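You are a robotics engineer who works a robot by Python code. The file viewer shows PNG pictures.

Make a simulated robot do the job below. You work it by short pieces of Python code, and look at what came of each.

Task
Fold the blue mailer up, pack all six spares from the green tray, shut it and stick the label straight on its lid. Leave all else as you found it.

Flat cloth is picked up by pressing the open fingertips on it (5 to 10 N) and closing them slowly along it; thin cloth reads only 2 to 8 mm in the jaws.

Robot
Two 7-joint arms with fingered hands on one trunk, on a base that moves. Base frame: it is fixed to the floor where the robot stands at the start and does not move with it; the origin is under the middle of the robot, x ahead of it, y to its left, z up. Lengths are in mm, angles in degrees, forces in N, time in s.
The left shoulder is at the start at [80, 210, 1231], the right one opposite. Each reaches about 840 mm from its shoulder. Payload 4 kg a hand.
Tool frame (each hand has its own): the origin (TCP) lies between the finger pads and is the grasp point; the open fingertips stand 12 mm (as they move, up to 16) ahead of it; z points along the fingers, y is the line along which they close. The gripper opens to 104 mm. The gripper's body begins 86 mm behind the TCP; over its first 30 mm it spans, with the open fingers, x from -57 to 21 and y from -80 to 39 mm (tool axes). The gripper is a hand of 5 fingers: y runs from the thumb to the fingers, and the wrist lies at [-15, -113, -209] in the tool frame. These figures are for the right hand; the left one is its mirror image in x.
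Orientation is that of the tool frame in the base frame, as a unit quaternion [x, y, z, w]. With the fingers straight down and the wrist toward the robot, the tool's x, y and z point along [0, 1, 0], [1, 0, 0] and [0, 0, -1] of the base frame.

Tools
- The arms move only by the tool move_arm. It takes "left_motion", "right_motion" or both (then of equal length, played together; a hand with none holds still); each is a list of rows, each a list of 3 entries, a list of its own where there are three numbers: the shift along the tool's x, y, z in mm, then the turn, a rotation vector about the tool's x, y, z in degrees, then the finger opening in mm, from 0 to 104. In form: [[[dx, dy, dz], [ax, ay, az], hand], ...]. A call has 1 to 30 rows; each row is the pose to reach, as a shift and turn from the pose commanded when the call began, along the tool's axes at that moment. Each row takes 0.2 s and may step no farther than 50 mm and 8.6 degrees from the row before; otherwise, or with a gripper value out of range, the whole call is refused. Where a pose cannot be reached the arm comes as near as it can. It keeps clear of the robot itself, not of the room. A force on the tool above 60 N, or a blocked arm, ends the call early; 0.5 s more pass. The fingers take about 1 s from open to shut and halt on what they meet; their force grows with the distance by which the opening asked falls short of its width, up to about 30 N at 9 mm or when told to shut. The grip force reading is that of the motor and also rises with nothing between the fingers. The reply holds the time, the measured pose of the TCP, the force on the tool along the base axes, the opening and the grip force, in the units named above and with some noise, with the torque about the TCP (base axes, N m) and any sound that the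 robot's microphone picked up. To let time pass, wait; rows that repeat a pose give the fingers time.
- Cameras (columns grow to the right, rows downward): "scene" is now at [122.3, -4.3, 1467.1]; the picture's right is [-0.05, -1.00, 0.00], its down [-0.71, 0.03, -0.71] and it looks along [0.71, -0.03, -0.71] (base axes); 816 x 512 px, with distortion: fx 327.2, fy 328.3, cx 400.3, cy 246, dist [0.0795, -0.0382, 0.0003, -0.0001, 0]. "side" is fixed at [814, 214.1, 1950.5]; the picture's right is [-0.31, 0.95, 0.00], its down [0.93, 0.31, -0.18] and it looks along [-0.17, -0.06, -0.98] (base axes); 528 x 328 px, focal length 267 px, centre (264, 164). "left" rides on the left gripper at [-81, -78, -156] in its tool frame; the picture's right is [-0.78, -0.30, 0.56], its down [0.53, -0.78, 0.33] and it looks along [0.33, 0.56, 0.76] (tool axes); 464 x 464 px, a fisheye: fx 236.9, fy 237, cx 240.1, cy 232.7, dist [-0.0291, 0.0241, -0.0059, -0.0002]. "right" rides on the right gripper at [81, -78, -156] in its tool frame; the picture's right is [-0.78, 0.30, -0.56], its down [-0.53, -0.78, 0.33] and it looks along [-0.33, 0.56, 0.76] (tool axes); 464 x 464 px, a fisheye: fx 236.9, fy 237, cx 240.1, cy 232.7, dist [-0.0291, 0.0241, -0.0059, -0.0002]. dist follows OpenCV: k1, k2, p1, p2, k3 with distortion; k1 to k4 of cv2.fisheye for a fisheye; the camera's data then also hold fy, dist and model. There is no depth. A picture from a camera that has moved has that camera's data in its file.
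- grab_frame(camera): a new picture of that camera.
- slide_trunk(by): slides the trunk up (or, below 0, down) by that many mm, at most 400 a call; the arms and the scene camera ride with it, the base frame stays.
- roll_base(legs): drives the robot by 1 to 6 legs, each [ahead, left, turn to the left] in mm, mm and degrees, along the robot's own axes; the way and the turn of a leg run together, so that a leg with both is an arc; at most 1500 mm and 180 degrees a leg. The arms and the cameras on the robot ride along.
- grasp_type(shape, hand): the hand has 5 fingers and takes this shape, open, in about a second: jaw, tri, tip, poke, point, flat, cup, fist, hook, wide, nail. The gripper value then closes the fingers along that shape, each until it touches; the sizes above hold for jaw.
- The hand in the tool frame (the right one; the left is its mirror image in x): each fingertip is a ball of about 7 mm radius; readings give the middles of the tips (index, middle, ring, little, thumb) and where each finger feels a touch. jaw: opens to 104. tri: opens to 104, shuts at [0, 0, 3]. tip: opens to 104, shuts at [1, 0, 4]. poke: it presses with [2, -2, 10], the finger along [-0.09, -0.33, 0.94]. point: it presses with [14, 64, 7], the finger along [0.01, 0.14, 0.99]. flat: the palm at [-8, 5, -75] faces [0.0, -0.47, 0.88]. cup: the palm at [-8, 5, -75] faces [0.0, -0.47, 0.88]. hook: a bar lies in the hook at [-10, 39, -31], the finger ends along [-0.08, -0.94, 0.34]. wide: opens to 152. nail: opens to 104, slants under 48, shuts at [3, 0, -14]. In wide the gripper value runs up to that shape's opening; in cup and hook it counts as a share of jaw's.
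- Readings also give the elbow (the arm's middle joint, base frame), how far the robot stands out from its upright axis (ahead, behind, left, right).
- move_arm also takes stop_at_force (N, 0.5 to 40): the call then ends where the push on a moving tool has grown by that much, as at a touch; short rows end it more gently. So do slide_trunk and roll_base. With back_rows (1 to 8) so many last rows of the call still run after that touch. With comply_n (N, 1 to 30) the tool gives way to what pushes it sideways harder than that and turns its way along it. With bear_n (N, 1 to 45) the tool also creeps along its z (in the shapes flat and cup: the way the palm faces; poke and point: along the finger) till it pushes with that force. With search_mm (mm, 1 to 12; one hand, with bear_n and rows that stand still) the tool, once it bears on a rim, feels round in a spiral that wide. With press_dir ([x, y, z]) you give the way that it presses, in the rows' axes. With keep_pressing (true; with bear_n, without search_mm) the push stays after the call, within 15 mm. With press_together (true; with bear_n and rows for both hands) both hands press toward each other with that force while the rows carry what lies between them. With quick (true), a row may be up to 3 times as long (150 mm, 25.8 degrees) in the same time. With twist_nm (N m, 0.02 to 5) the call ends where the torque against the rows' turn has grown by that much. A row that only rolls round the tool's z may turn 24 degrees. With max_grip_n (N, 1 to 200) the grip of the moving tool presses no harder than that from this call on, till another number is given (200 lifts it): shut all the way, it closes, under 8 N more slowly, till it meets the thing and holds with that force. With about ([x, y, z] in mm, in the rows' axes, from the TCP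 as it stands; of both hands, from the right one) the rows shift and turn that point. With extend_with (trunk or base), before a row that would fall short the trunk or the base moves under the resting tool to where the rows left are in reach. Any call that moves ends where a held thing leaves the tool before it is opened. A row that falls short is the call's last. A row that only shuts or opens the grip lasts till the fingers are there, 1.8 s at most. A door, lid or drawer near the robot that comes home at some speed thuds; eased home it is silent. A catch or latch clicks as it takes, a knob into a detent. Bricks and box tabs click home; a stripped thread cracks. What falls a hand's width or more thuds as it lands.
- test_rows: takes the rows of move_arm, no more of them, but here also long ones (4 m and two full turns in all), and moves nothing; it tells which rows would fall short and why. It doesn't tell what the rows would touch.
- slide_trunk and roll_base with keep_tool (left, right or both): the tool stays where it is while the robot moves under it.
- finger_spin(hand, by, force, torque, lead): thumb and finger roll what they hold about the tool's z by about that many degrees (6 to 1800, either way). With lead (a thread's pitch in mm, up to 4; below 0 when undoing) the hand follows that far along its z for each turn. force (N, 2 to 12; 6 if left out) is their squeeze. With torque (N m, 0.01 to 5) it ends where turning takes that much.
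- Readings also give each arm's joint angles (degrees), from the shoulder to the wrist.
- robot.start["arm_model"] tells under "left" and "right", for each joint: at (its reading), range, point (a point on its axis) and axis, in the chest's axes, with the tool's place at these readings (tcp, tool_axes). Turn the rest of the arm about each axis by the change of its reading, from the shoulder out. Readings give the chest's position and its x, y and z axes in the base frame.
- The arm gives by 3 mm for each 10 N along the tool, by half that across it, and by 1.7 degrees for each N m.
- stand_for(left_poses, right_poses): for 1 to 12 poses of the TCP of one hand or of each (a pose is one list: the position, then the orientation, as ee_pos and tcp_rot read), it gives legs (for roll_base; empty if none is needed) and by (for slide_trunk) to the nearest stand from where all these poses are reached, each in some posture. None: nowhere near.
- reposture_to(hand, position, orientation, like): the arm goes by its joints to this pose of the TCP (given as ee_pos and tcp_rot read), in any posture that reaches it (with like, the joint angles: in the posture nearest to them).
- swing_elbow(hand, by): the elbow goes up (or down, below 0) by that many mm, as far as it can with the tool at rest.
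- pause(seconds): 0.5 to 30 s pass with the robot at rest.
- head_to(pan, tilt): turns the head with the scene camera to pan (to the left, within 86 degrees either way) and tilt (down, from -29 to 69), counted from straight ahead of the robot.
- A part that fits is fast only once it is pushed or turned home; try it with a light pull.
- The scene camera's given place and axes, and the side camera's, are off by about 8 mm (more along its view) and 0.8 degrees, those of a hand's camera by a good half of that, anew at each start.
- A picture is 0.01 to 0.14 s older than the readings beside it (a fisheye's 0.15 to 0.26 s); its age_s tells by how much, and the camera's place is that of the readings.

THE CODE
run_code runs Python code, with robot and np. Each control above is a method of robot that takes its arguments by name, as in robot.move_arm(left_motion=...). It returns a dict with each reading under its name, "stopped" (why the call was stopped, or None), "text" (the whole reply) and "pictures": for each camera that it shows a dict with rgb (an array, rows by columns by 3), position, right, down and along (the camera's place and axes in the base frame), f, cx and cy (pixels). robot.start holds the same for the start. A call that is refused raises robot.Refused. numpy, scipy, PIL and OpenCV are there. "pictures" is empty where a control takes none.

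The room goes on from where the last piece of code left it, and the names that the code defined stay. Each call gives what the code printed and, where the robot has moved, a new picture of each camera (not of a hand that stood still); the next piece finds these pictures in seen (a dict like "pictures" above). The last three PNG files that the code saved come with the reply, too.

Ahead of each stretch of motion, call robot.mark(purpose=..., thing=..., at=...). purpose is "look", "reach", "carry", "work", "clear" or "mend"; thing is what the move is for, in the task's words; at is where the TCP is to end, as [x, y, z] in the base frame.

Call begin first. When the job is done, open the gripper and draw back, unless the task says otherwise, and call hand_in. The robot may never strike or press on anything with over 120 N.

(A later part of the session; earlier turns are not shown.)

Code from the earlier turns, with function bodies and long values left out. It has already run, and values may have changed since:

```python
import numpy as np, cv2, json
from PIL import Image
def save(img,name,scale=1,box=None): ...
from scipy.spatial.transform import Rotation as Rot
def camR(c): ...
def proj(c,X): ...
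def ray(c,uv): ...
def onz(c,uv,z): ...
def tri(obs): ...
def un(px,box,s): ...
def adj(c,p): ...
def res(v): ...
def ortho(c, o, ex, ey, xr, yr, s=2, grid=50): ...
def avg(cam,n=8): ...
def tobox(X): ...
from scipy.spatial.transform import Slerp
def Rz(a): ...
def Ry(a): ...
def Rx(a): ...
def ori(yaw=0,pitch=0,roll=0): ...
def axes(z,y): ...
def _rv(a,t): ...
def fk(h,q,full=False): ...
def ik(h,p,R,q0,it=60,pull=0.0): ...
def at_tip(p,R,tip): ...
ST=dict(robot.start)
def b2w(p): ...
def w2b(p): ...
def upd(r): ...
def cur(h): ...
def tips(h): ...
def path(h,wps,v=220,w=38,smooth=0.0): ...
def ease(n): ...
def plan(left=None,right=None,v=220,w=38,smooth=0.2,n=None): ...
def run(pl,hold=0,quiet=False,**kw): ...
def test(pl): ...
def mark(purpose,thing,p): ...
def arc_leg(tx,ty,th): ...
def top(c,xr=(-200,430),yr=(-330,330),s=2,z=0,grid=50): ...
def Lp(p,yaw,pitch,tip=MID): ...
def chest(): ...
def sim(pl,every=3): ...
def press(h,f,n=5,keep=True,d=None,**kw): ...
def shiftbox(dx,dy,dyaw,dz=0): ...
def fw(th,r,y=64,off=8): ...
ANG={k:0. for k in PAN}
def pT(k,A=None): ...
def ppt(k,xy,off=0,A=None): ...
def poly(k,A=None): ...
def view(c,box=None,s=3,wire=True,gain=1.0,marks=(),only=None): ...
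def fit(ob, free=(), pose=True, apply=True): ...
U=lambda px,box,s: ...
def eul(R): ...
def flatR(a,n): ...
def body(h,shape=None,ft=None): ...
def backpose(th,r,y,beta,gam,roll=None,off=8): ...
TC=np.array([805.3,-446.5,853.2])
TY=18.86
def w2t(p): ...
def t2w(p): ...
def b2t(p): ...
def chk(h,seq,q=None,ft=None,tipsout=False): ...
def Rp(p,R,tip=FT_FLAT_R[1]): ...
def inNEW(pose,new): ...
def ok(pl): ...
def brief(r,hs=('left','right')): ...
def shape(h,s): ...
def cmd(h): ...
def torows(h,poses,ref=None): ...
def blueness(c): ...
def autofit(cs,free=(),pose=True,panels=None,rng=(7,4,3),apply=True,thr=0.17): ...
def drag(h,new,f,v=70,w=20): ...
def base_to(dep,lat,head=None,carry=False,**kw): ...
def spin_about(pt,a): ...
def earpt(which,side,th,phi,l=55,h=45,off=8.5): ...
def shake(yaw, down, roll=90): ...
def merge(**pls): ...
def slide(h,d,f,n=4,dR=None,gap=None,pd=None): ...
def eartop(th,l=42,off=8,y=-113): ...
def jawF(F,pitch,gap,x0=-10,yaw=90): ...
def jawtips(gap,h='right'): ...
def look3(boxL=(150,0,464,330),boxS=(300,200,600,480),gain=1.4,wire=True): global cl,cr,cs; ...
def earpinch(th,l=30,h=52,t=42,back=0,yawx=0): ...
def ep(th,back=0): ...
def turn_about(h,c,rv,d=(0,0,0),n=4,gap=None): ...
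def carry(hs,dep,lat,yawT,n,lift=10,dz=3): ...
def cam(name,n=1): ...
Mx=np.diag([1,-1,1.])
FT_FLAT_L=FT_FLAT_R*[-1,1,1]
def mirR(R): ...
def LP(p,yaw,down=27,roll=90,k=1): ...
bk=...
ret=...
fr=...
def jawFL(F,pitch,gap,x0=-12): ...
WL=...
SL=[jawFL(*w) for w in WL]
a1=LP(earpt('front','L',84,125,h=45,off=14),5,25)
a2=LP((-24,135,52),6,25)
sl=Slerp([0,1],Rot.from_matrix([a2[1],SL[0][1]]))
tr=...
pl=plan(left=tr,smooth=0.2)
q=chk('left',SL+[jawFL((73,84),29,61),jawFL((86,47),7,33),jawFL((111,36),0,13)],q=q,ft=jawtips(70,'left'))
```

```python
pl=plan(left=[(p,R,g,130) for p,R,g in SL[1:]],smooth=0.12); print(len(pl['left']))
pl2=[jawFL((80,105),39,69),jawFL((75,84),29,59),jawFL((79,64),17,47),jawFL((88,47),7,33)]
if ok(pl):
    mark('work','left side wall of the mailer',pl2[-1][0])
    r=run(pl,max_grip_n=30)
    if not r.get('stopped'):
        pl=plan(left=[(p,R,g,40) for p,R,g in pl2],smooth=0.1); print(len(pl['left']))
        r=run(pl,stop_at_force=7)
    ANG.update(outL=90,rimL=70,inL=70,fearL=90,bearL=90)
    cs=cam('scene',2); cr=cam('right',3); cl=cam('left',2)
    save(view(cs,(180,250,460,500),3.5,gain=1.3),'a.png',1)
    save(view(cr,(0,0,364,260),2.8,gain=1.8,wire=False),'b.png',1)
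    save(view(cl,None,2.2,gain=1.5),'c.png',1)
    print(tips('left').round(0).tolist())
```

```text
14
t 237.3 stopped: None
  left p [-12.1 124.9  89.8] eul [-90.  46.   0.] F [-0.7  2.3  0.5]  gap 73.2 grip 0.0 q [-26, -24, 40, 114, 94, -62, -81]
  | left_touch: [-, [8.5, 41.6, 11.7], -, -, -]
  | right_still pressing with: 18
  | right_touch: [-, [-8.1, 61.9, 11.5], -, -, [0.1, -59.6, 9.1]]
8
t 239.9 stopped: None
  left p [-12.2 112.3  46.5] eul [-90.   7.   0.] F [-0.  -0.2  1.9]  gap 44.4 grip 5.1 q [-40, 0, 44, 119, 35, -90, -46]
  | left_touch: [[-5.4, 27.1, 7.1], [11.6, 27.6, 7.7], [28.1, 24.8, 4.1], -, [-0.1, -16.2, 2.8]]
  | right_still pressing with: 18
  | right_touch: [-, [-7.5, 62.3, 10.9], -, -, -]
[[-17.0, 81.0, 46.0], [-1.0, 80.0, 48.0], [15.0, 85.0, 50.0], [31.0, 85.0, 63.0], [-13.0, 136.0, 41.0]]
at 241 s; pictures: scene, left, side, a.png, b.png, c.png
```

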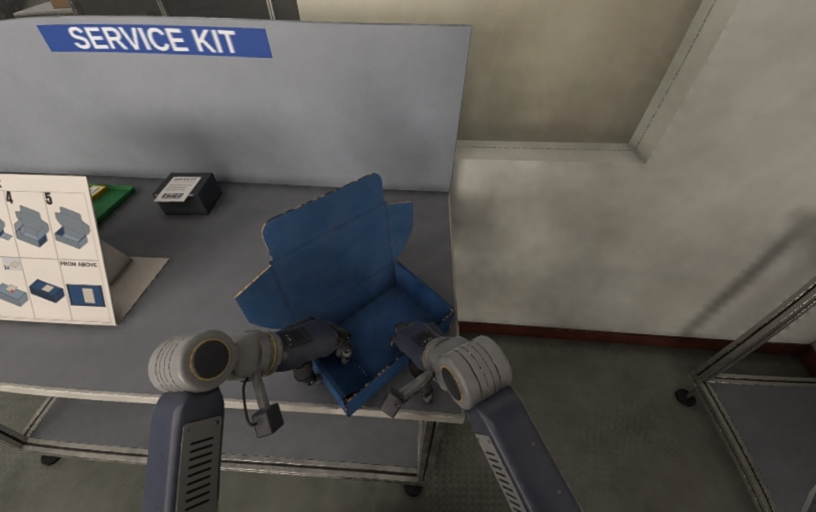

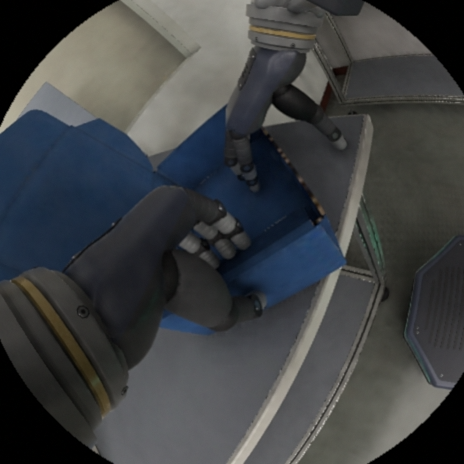

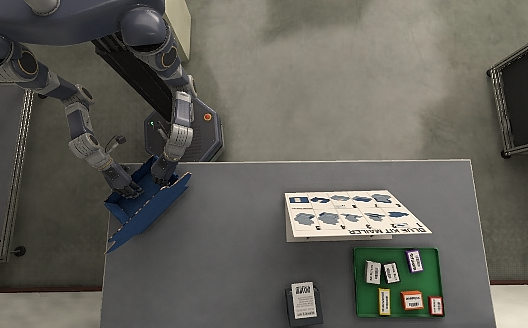

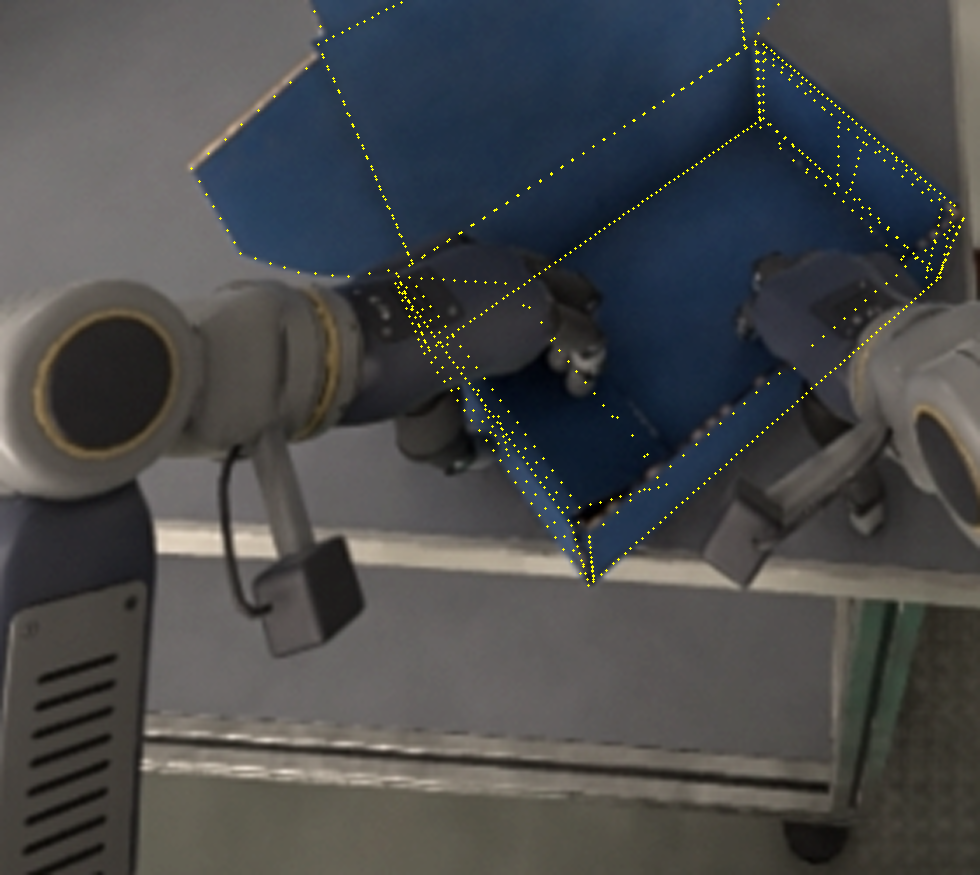

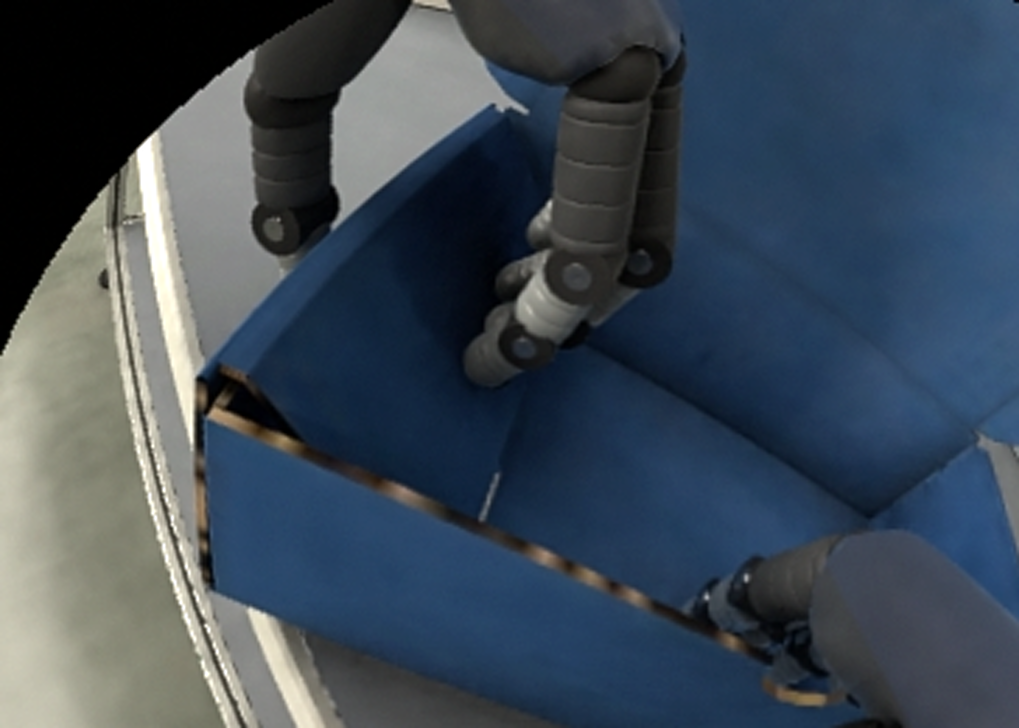

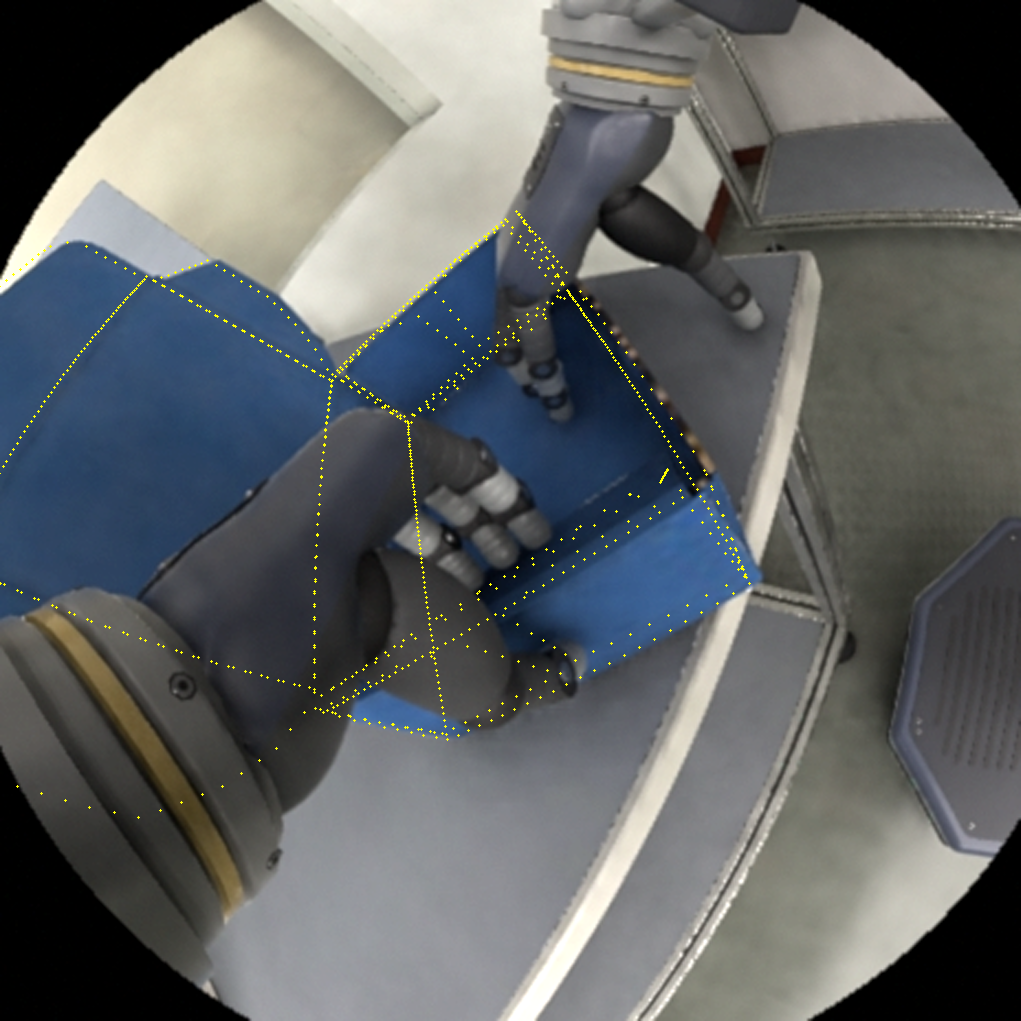

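```python
RL9=mirR(ori(90,9))
seq=[(np.array([-12,117,44.5]),RL9,25),(np.array([-12,122.5,42.5]),RL9,12),(np.array([-12,124.5,41.5]),RL9,0)]
pl=plan(left=[(p,R,g,18) for p,R,g in seq],smooth=0.1,n=6); print([ (p.round(0).tolist(),round(g)) for p,R,g in pl['left']])
r=run(pl,hold=2,stop_at_force=12)
ANG.update(rimL=90,inL=90)
cr=cam('right',3); cl=cam('left',2)
save(view(cr,(0,30,264,260),3.8,gain=1.8,wire=False),'b.png',1)
save(view(cl,(150,130,400,380),4,gain=1.5,wire=False),'c.png',1)
print(tips('left').round(0).tolist())
```

```text
[([-12.0, 113.0, 46.0], 31), ([-12.0, 116.0, 45.0], 27), ([-12.0, 118.0, 44.0], 22), ([-12.0, 121.0, 43.0], 16), ([-12.0, 123.0, 42.0], 6), ([-12.0, 124.0, 42.0], 0)]
t 244.7 stopped: None
  left p [-10.9 123.7  43.7] eul [-90.   9.  -0.] F [3.3 0.3 4.2] ('meanF', array([3.3, 0.4, 4. ])) gap 20.9 grip 30.1 q [-39, -4, 45, 120, 40, -87, -48]
  | left_touch: [[-5.6, 13.7, 3.4], [11.4, 14.0, 2.9], [27.3, 13.9, -0.6], -, [-0.8, -5.0, 1.4]]
  | right_still pressing with: 18
  | right_touch: [-, [-7.6, 61.9, 11.1], -, [-48.6, 20.8, -63.5], -]
[[-16.0, 106.0, 44.0], [-0.0, 105.0, 44.0], [16.0, 105.0, 47.0], [32.0, 108.0, 58.0], [-11.0, 133.0, 41.0]]
at 245 s; pictures: scene, left, side, b.png, c.png
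```

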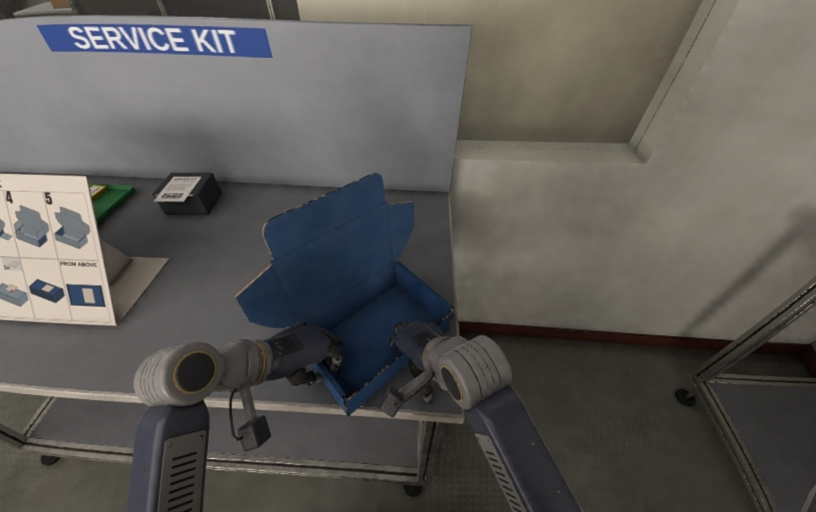

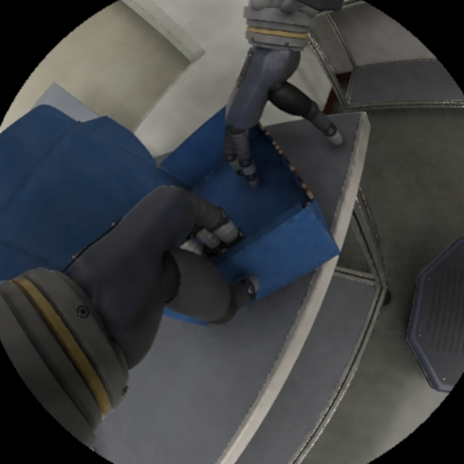

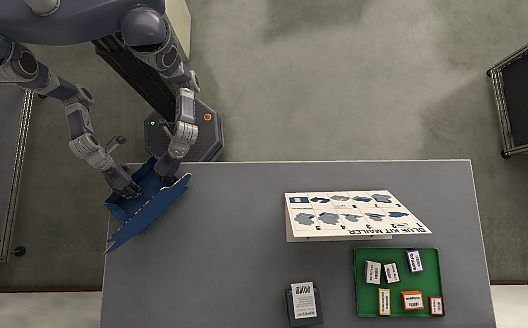

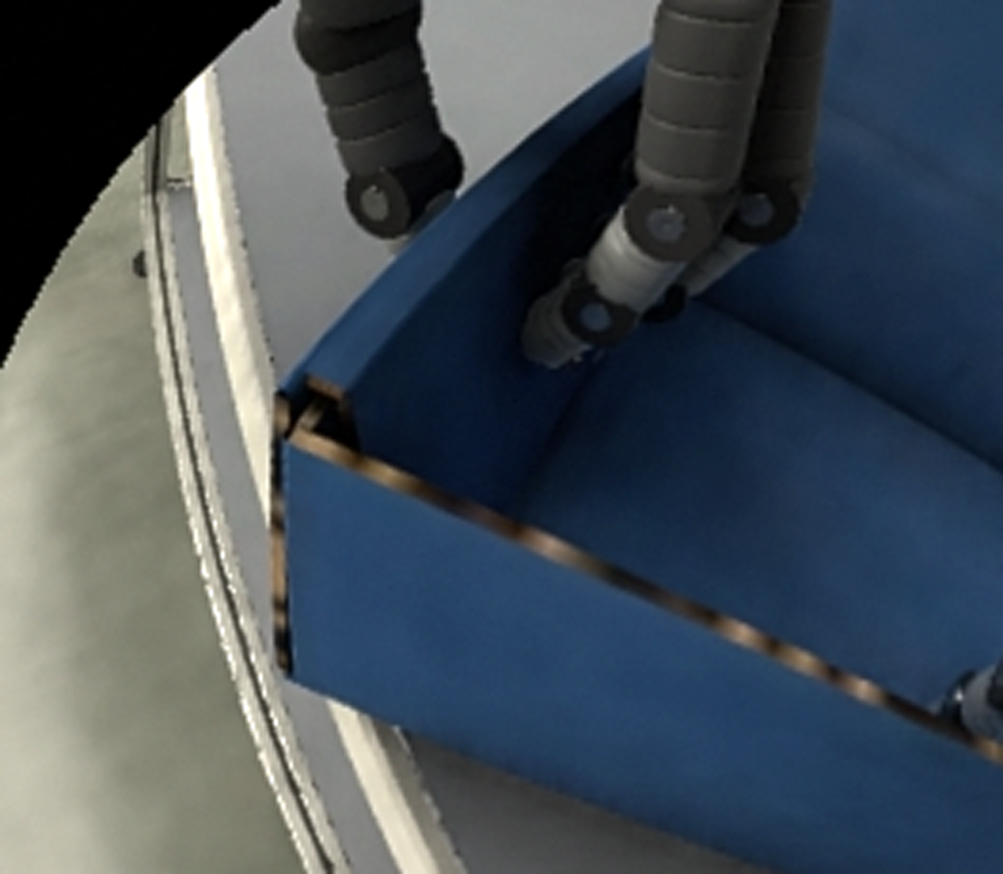

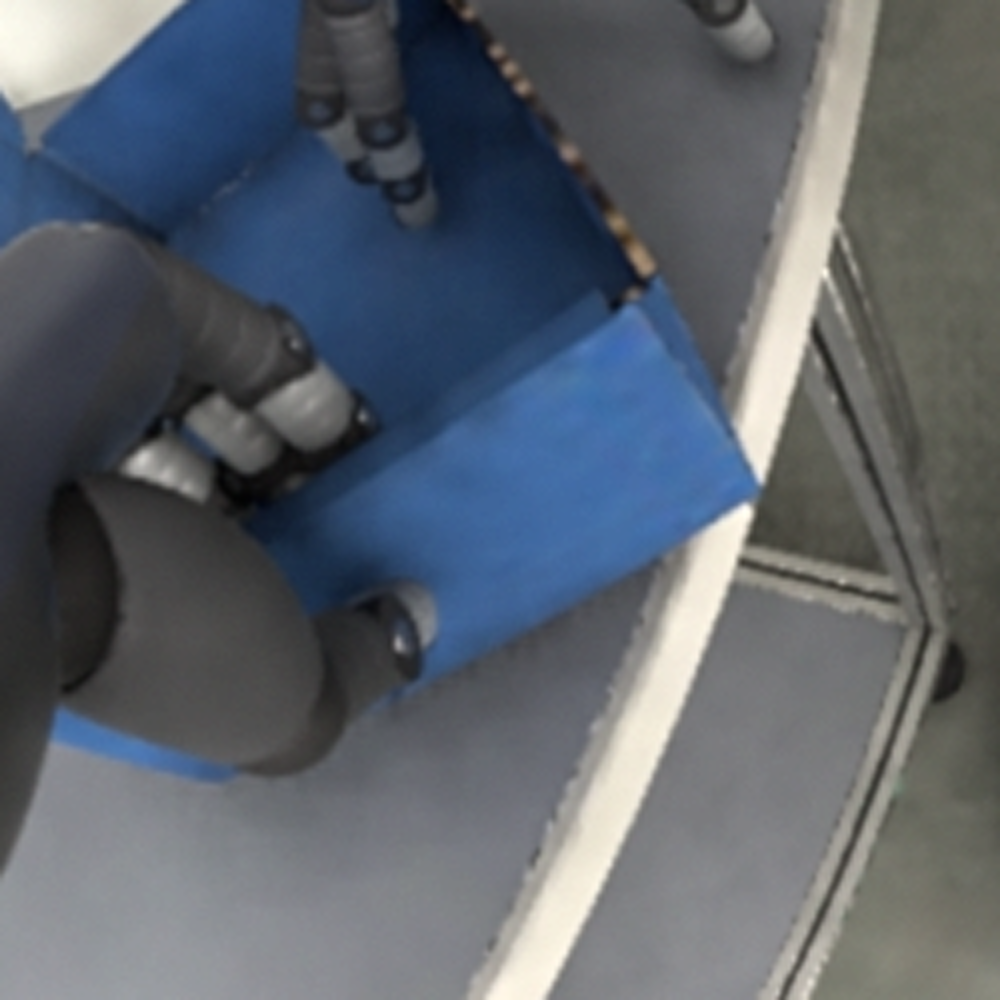

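```python
pl={'left':turn_about('left',(-11,128,42),(-10,0,0),(1,0,3),n=4)}
r=run(pl,hold=3)
cr=cam('right',3); cl=cam('left',2)
save(view(cr,(0,30,264,260),3.8,gain=1.8,wire=False),'b.png',1)
print(tips('left').round(0).tolist())
```

```text
t 248.8 stopped: None
  left p [ -9.5 127.1  43.1] eul [-90.  18.  -0.] F [ 0.8  2.6 -1. ] ('meanF', array([-0.3,  3.8, -0.1])) gap 13.7 grip 29.6 q [-36, -12, 45, 118, 54, -76, -54]
  | left_touch: [[-6.3, 8.4, 0.4], [11.3, 8.7, 0.1], [26.6, 10.4, -3.8], [42.7, 12.5, -12.5], [-1.2, -2.0, 1.8]]
  | right_still pressing with: 18
  | right_touch: [-, [-8.0, 62.3, 10.7], -, -, -]
[[-15.0, 116.0, 44.0], [2.0, 114.0, 46.0], [17.0, 113.0, 50.0], [32.0, 114.0, 59.0], [-11.0, 132.0, 40.0]]
at 249 s; pictures: scene, left, side, b.png
```

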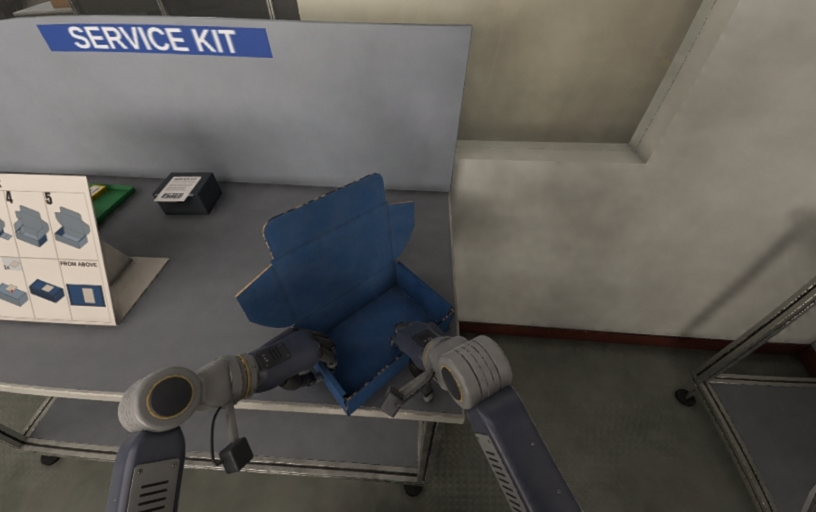

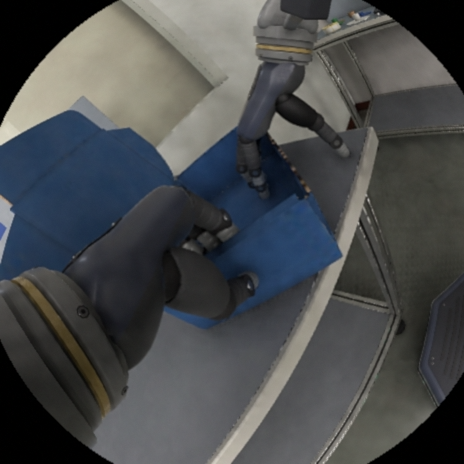

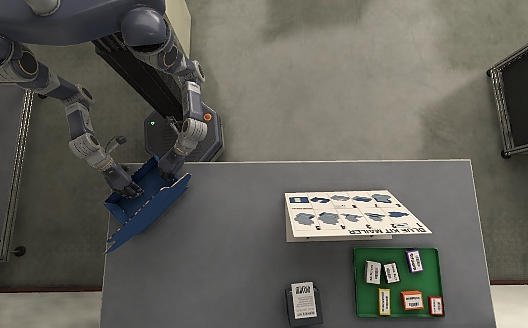

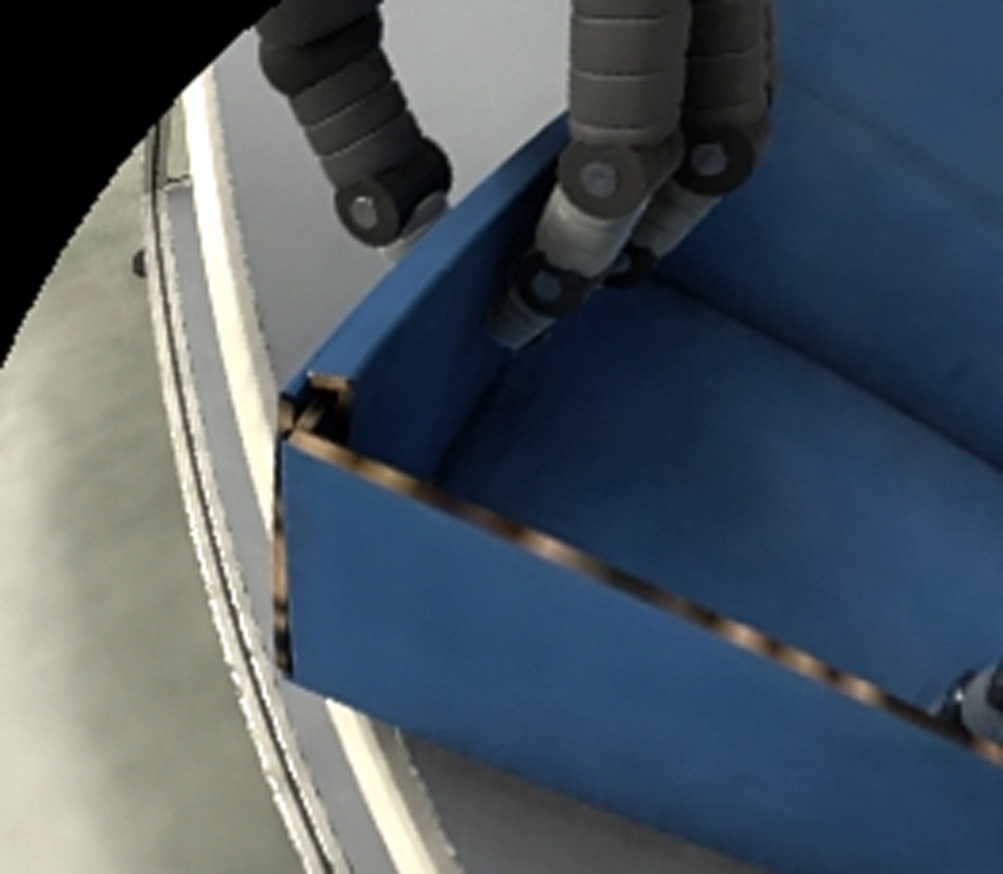

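```python
pl={'left':turn_about('left',(-10,127,41),(17,0,0),(0,3,0.5),n=5)}
r=run(pl,hold=2)
print(tips('left').round(0).tolist())
if ST['left_finger_gap']<9.6 and 'click' not in r['text']:
    pc,Rc=cmd('left')
    r=run(plan(left=[(pc+[0,0,-13],Rc,0,18)]),max_grip_n=6,stop_at_force=14)
cr=cam('right',4); cl=cam('left',2)
save(view(cr,(0,30,264,260),3.8,gain=1.8,wire=False),'b.png',1)
print(tips('left').round(0).tolist())
```

```text
t 252.9 stopped: None
  left p [ -8.5 125.9  46. ] eul [-90.   2.  -0.] F [ 4.2 -0.3 -0.5] ('meanF', array([ 3.3, -0.9, -0.1])) gap 8.5 grip 30.0 q [-39, 3, 45, 119, 30, -96, -46]
  | left_touch: [[-8.1, 8.4, 2.6], [10.4, 7.7, 3.2], [27.0, 7.6, -2.4], [41.1, 8.2, -12.4], [-1.5, -2.0, 2.6]]
  | right_still pressing with: 18
  | right_touch: [-, [-8.8, 61.5, 11.1], -, -, -]
[[-16.0, 114.0, 43.0], [2.0, 114.0, 43.0], [18.0, 113.0, 48.0], [32.0, 112.0, 60.0], [-10.0, 131.0, 44.0]]
t 254.3 stopped: None
  left p [-10.9 126.2  35.7] eul [-90.   2.  -0.] F [ 0.9 -0.1  5.5]  gap 8.8 grip 6.4 q [-40, 1, 44, 118, 31, -94, -46]
  | left_touch: [[-7.4, 7.5, 2.8], [11.2, 7.9, 2.6], -, -, [-0.4, -2.5, 2.3]]
  | right_still pressing with: 18
  | right_touch: [-, [-8.1, 61.2, 10.6], -, -, -]
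  | heard: click, click
[[-18.0, 113.0, 32.0], [0.0, 113.0, 32.0], [16.0, 110.0, 36.0], [33.0, 112.0, 48.0], [-11.0, 134.0, 34.0]]
at 255 s; pictures: scene, left, side, b.png
```

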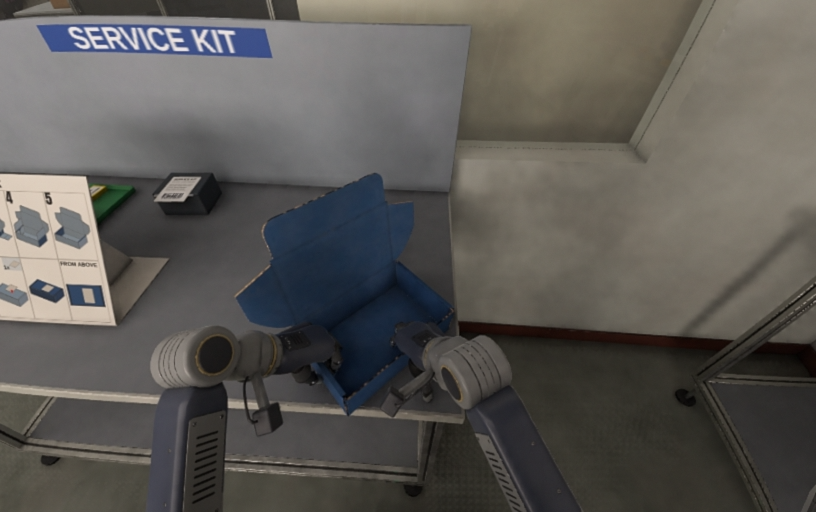

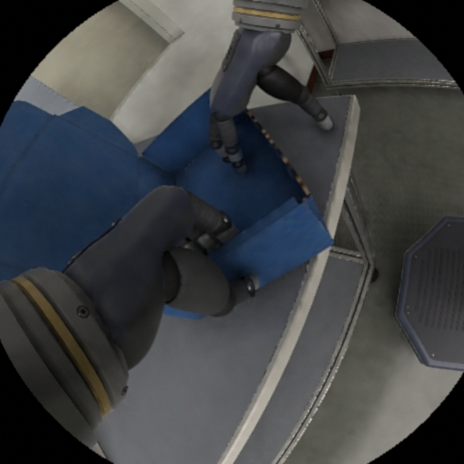

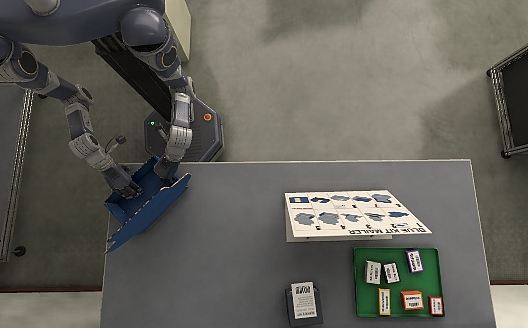

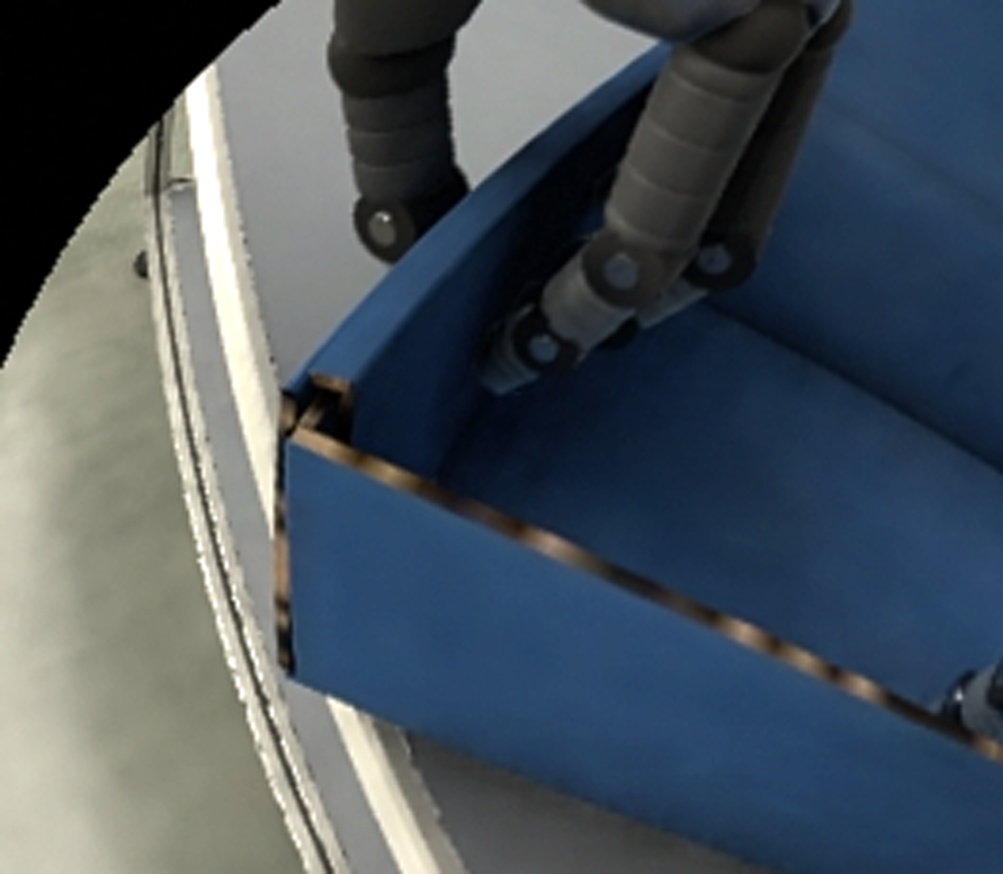

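```python
from PIL import ImageDraw
def ttop(c,dr,lr,z=0,s=2,gain=1.0,grid=50):
    # picture seen from above, table frame: depth up, lateral to the left
    d=np.arange(dr[1],dr[0],-1/s); l=np.arange(lr[1],lr[0],-1/s); D,L=np.meshgrid(d,l,indexing='ij')
    P=TC+np.c_[D.ravel(),L.ravel(),np.full(D.size,float(z))]@Rz(TY).T; u=proj(c,P).reshape(*D.shape,2).astype(np.float32)
    im=cv2.remap(np.clip(c['rgb']*float(gain),0,255).astype(np.float32),u[...,0],u[...,1],cv2.INTER_CUBIC).clip(0,255).astype(np.uint8)
    I=Image.fromarray(im); dd=ImageDraw.Draw(I)
    if grid:
        for x in range(int(np.ceil(dr[0]/grid))*grid,int(dr[1]),grid):
            dd.text((2,(dr[1]-x)*s-5),str(x),fill=(255,255,0))
            for y in range(int(np.ceil(lr[0]/grid))*grid,int(lr[1]),grid):
                a,b=(lr[1]-y)*s,(dr[1]-x)*s; dd.line([a-2,b,a+2,b],fill=(0,255,255)); dd.line([a,b-2,a,b+2],fill=(0,255,255))
        for y in range(int(np.ceil(lr[0]/grid))*grid,int(lr[1]),grid): dd.text(((lr[1]-y)*s-10,2),str(y),fill=(255,255,0))
    return np.array(I)
cd=cam('side',12)
save(ttop(cd,(-60,720),(640,1620),z=0,s=1.2),'a.png')
save(ttop(cd,(350,660),(950,1340),z=30,s=3),'b.png')
print(w2t(cd['position']))
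```

```text
[ 220.   623.5 1096.1]
at 258 s; pictures: a.png, b.png
```

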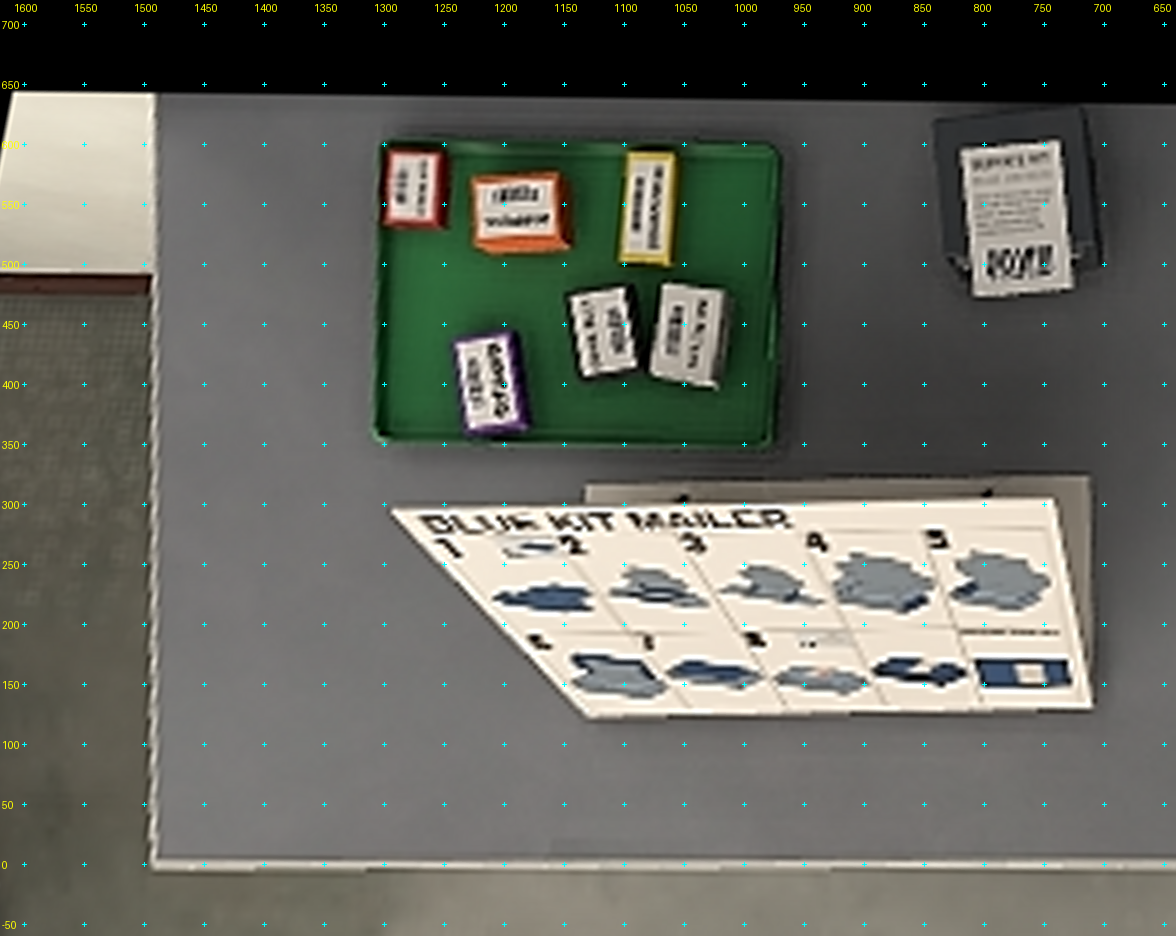

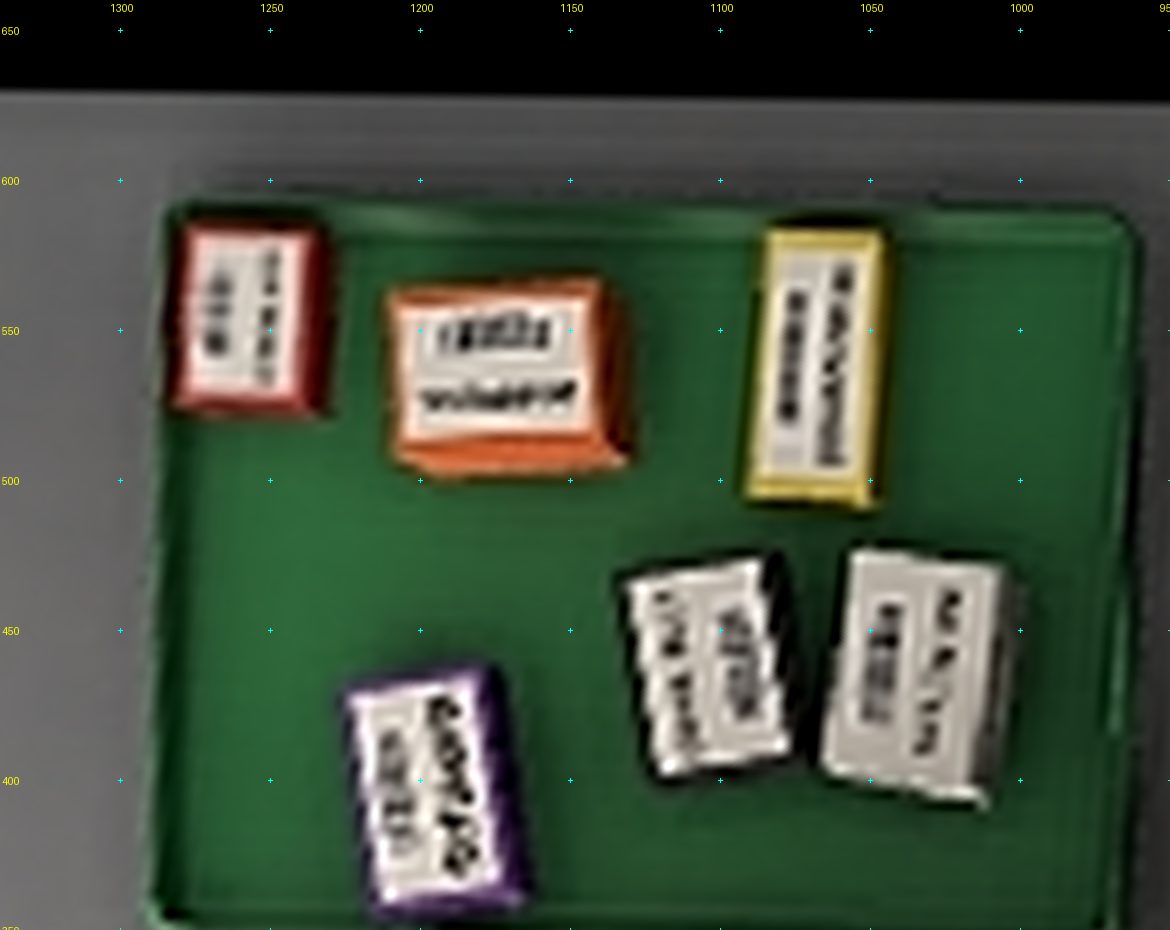

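```python
def robotbox(ahead,left,yaw,z=0):
    x,y,h=ST['robot x, y, heading']; return dict(p=np.array([x,y,853.2+z])+Rz(h)@np.array([ahead,left,0.]),yaw=h+yaw)
NEW=robotbox(410,-65,0,40)
pL,RL=cur('left')
for roll in (0,12,24):
    a=inNEW((pL,Ry(-roll)@RL),NEW); b=inNEW((np.array([-81,-45,35.]),ori(0,0)),NEW)
    print('roll',roll); chk('left',[(pL,RL),(pL,Ry(-roll)@RL),a],ft=jawtips(8,'left'))
chk('right',[cur('right'),(np.array([-81,-45,35.]),ori(0,0)),b],ft=jawtips(3))
```

```text
roll 0
0 [-38, 2, 43, 118, 31, -94, -47] err 0 0 elb [-205.  389.   78.] wr [  5. 248. 240.] low 23 thumb
1 [-37, 1, 41, 118, 31, -94, -47] err 0 0 elb [-205.  389.   78.] wr [  5. 248. 240.] low 23 thumb
2 [-14, 24, 12, 100, 39, -115, -67] err 3 1 elb [-132.  300.   97.] wr [ 53. 150. 280.] low 63 thumb
roll 12
0 [-38, 2, 43, 118, 31, -94, -47] err 0 0 elb [-205.  389.   78.] wr [  5. 248. 240.] low 23 thumb
1 [-43, -8, 37, 123, 23, -81, -44] err 0 0 elb [-209.  439.   83.] wr [-38. 248. 239.] low 23 index
2 [-31, 18, 30, 110, 32, -111, -77] err 0 0 elb [-173.  308.   89.] wr [ 20. 177. 279.] low 63 index
roll 24
0 [-38, 2, 43, 118, 31, -94, -47] err 0 0 elb [-205.  389.   78.] wr [  5. 248. 240.] low 23 thumb
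1 [-47, -16, 29, 127, 10, -68, -38] err 0 0 elb [-207.  485.   95.] wr [-79. 248. 229.] low 22 index
2 [-42, 10, 38, 117, 33, -99, -83] err 0 0 elb [-197.  348.   80.] wr [-13. 204. 269.] low 62 index
0 [6, -1, -32, 113, 0, -73, -1] err 0 0 elb [-480.   69.   79.] wr [-218.    5.  212.] low -4 thumb
1 [11, 12, -29, 108, 18, -84, -16] err 0 0 elb [-435.   19.   82.] wr [-194.  -60.  244.] low 23 middle
2 [7, -11, -36, 136, -21, -93, 18] err 0 0 elb [-514.  104.   86.] wr [-297.   39.  284.] low 63 middle
at 258 s; pictures: none, as the robot has not moved
```

```python
mark('reach','left wall of the mailer',(-8,126,37))
pl={'left':turn_about('left',(-11,126,36),(0,-20,0),(2,0,2),n=4)}
r=run(pl)
p0,R0_=cur('right'); tg=np.array([-84,-42,36.])
pl=merge(right=(plan(right=[(p0+[2,-3,16],R0_,90,90),(tg,ori(0,2),45,90),(tg,ori(0,2),0)],smooth=0.1)['right'],0),left=([(*cmd('left'),0)],0))
print([(p.round(0).tolist(),round(g)) for p,R,g in pl['right']])
mark('reach','front wall of the mailer',tg)
r=run(pl,hold=1,max_grip_n=25)
cs=cam('scene',3)
autofit([cs],['back','lid'],pose=True,panels=['lid','tuck','dustR','dustL','front'],rng=(7,5,3))
save(view(cs,(180,150,560,500),2.8,gain=1.3),'a.png',1); brief(r)
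```

```text
t 259.9 stopped: None
  left p [ -9.  126.7  36.6] eul [-91.   2.  20.] F [-2.3 -1.3 -0.1]  gap 7.8 grip 6.1 q [-50, -14, 36, 127, 16, -72, -39]
  | left_touch: [[-5.8, 7.9, 3.5], [10.8, 8.3, 3.7], -, [42.9, 9.1, -12.3], [-1.6, -0.4, 3.5]]
  | right_still pressing with: 18
  | right_touch: [-, [-8.2, 61.9, 11.3], -, -, [3.3, -60.3, 8.4]]
[([-94.0, -10.0, 15.0], 98), ([-91.0, -17.0, 26.0], 82), ([-88.0, -29.0, 31.0], 64), ([-85.0, -40.0, 35.0], 45), ([-84.0, -42.0, 36.0], 27), ([-84.0, -42.0, 36.0], 8), ([-84.0, -42.0, 36.0], 0)]
t 264.2 stopped: None
  right p [-85.2 -41.2  30.3] eul [0. 1. 0.] F [-0.7  0.1  0.3] ('meanF', array([0.4, 0.3, 0. ])) gap 4.9 grip 24.9 q [11, 9, -28, 110, 18, -82, -18]
  left p [ -7.5 126.2  36.1] eul [-91.   2.  20.] F [0.4 0.2 0.1] ('meanF', array([-0.4, -0.3,  0.5])) gap 8.4 grip 25.1 q [-50, -15, 35, 127, 16, -72, -38]
  | left_touch: [[-7.0, 9.0, 3.4], [9.8, 8.3, 3.0], [26.7, 7.6, -1.2], [42.0, 9.0, -13.0], [-0.6, -0.3, 2.0]]
  | right_touch: [[5.4, 5.3, 3.5], [-12.3, 5.4, 3.1], [-28.3, 5.0, 0.7], [-42.2, 3.8, -11.8], [-0.1, 2.3, 1.6]]
autofit [ 3.1 -1.2  0.2] {'back': 86.7, 'lid': -2.3} n [101] med 0.25
t 264.2 stopped: None
  left p [-10.  127.4  36.1] eul [-91.   2.  20.] F [0.4 0.2 0.1] ('meanF', array([-0.4, -0.3,  0.5])) gap 8.4 grip 25.1 q [-50, -15, 35, 127, 16, -72, -38]
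  right p [-88.4 -39.7  30.3] eul [-0.  1.  0.] F [-0.7  0.1  0.3] ('meanF', array([0.4, 0.3, 0. ])) gap 4.9 grip 24.9 q [11, 9, -28, 110, 18, -82, -18]
  | left_touch: [[-7.0, 9.0, 3.4], [9.8, 8.3, 3.0], [26.7, 7.6, -1.2], [42.0, 9.0, -13.0], [-0.6, -0.3, 2.0]]
  | right_touch: [[5.4, 5.3, 3.5], [-12.3, 5.4, 3.1], [-28.3, 5.0, 0.7], [-42.2, 3.8, -11.8], [-0.1, 2.3, 1.6]]
at 264 s; pictures: scene, right, left, side, a.png
```

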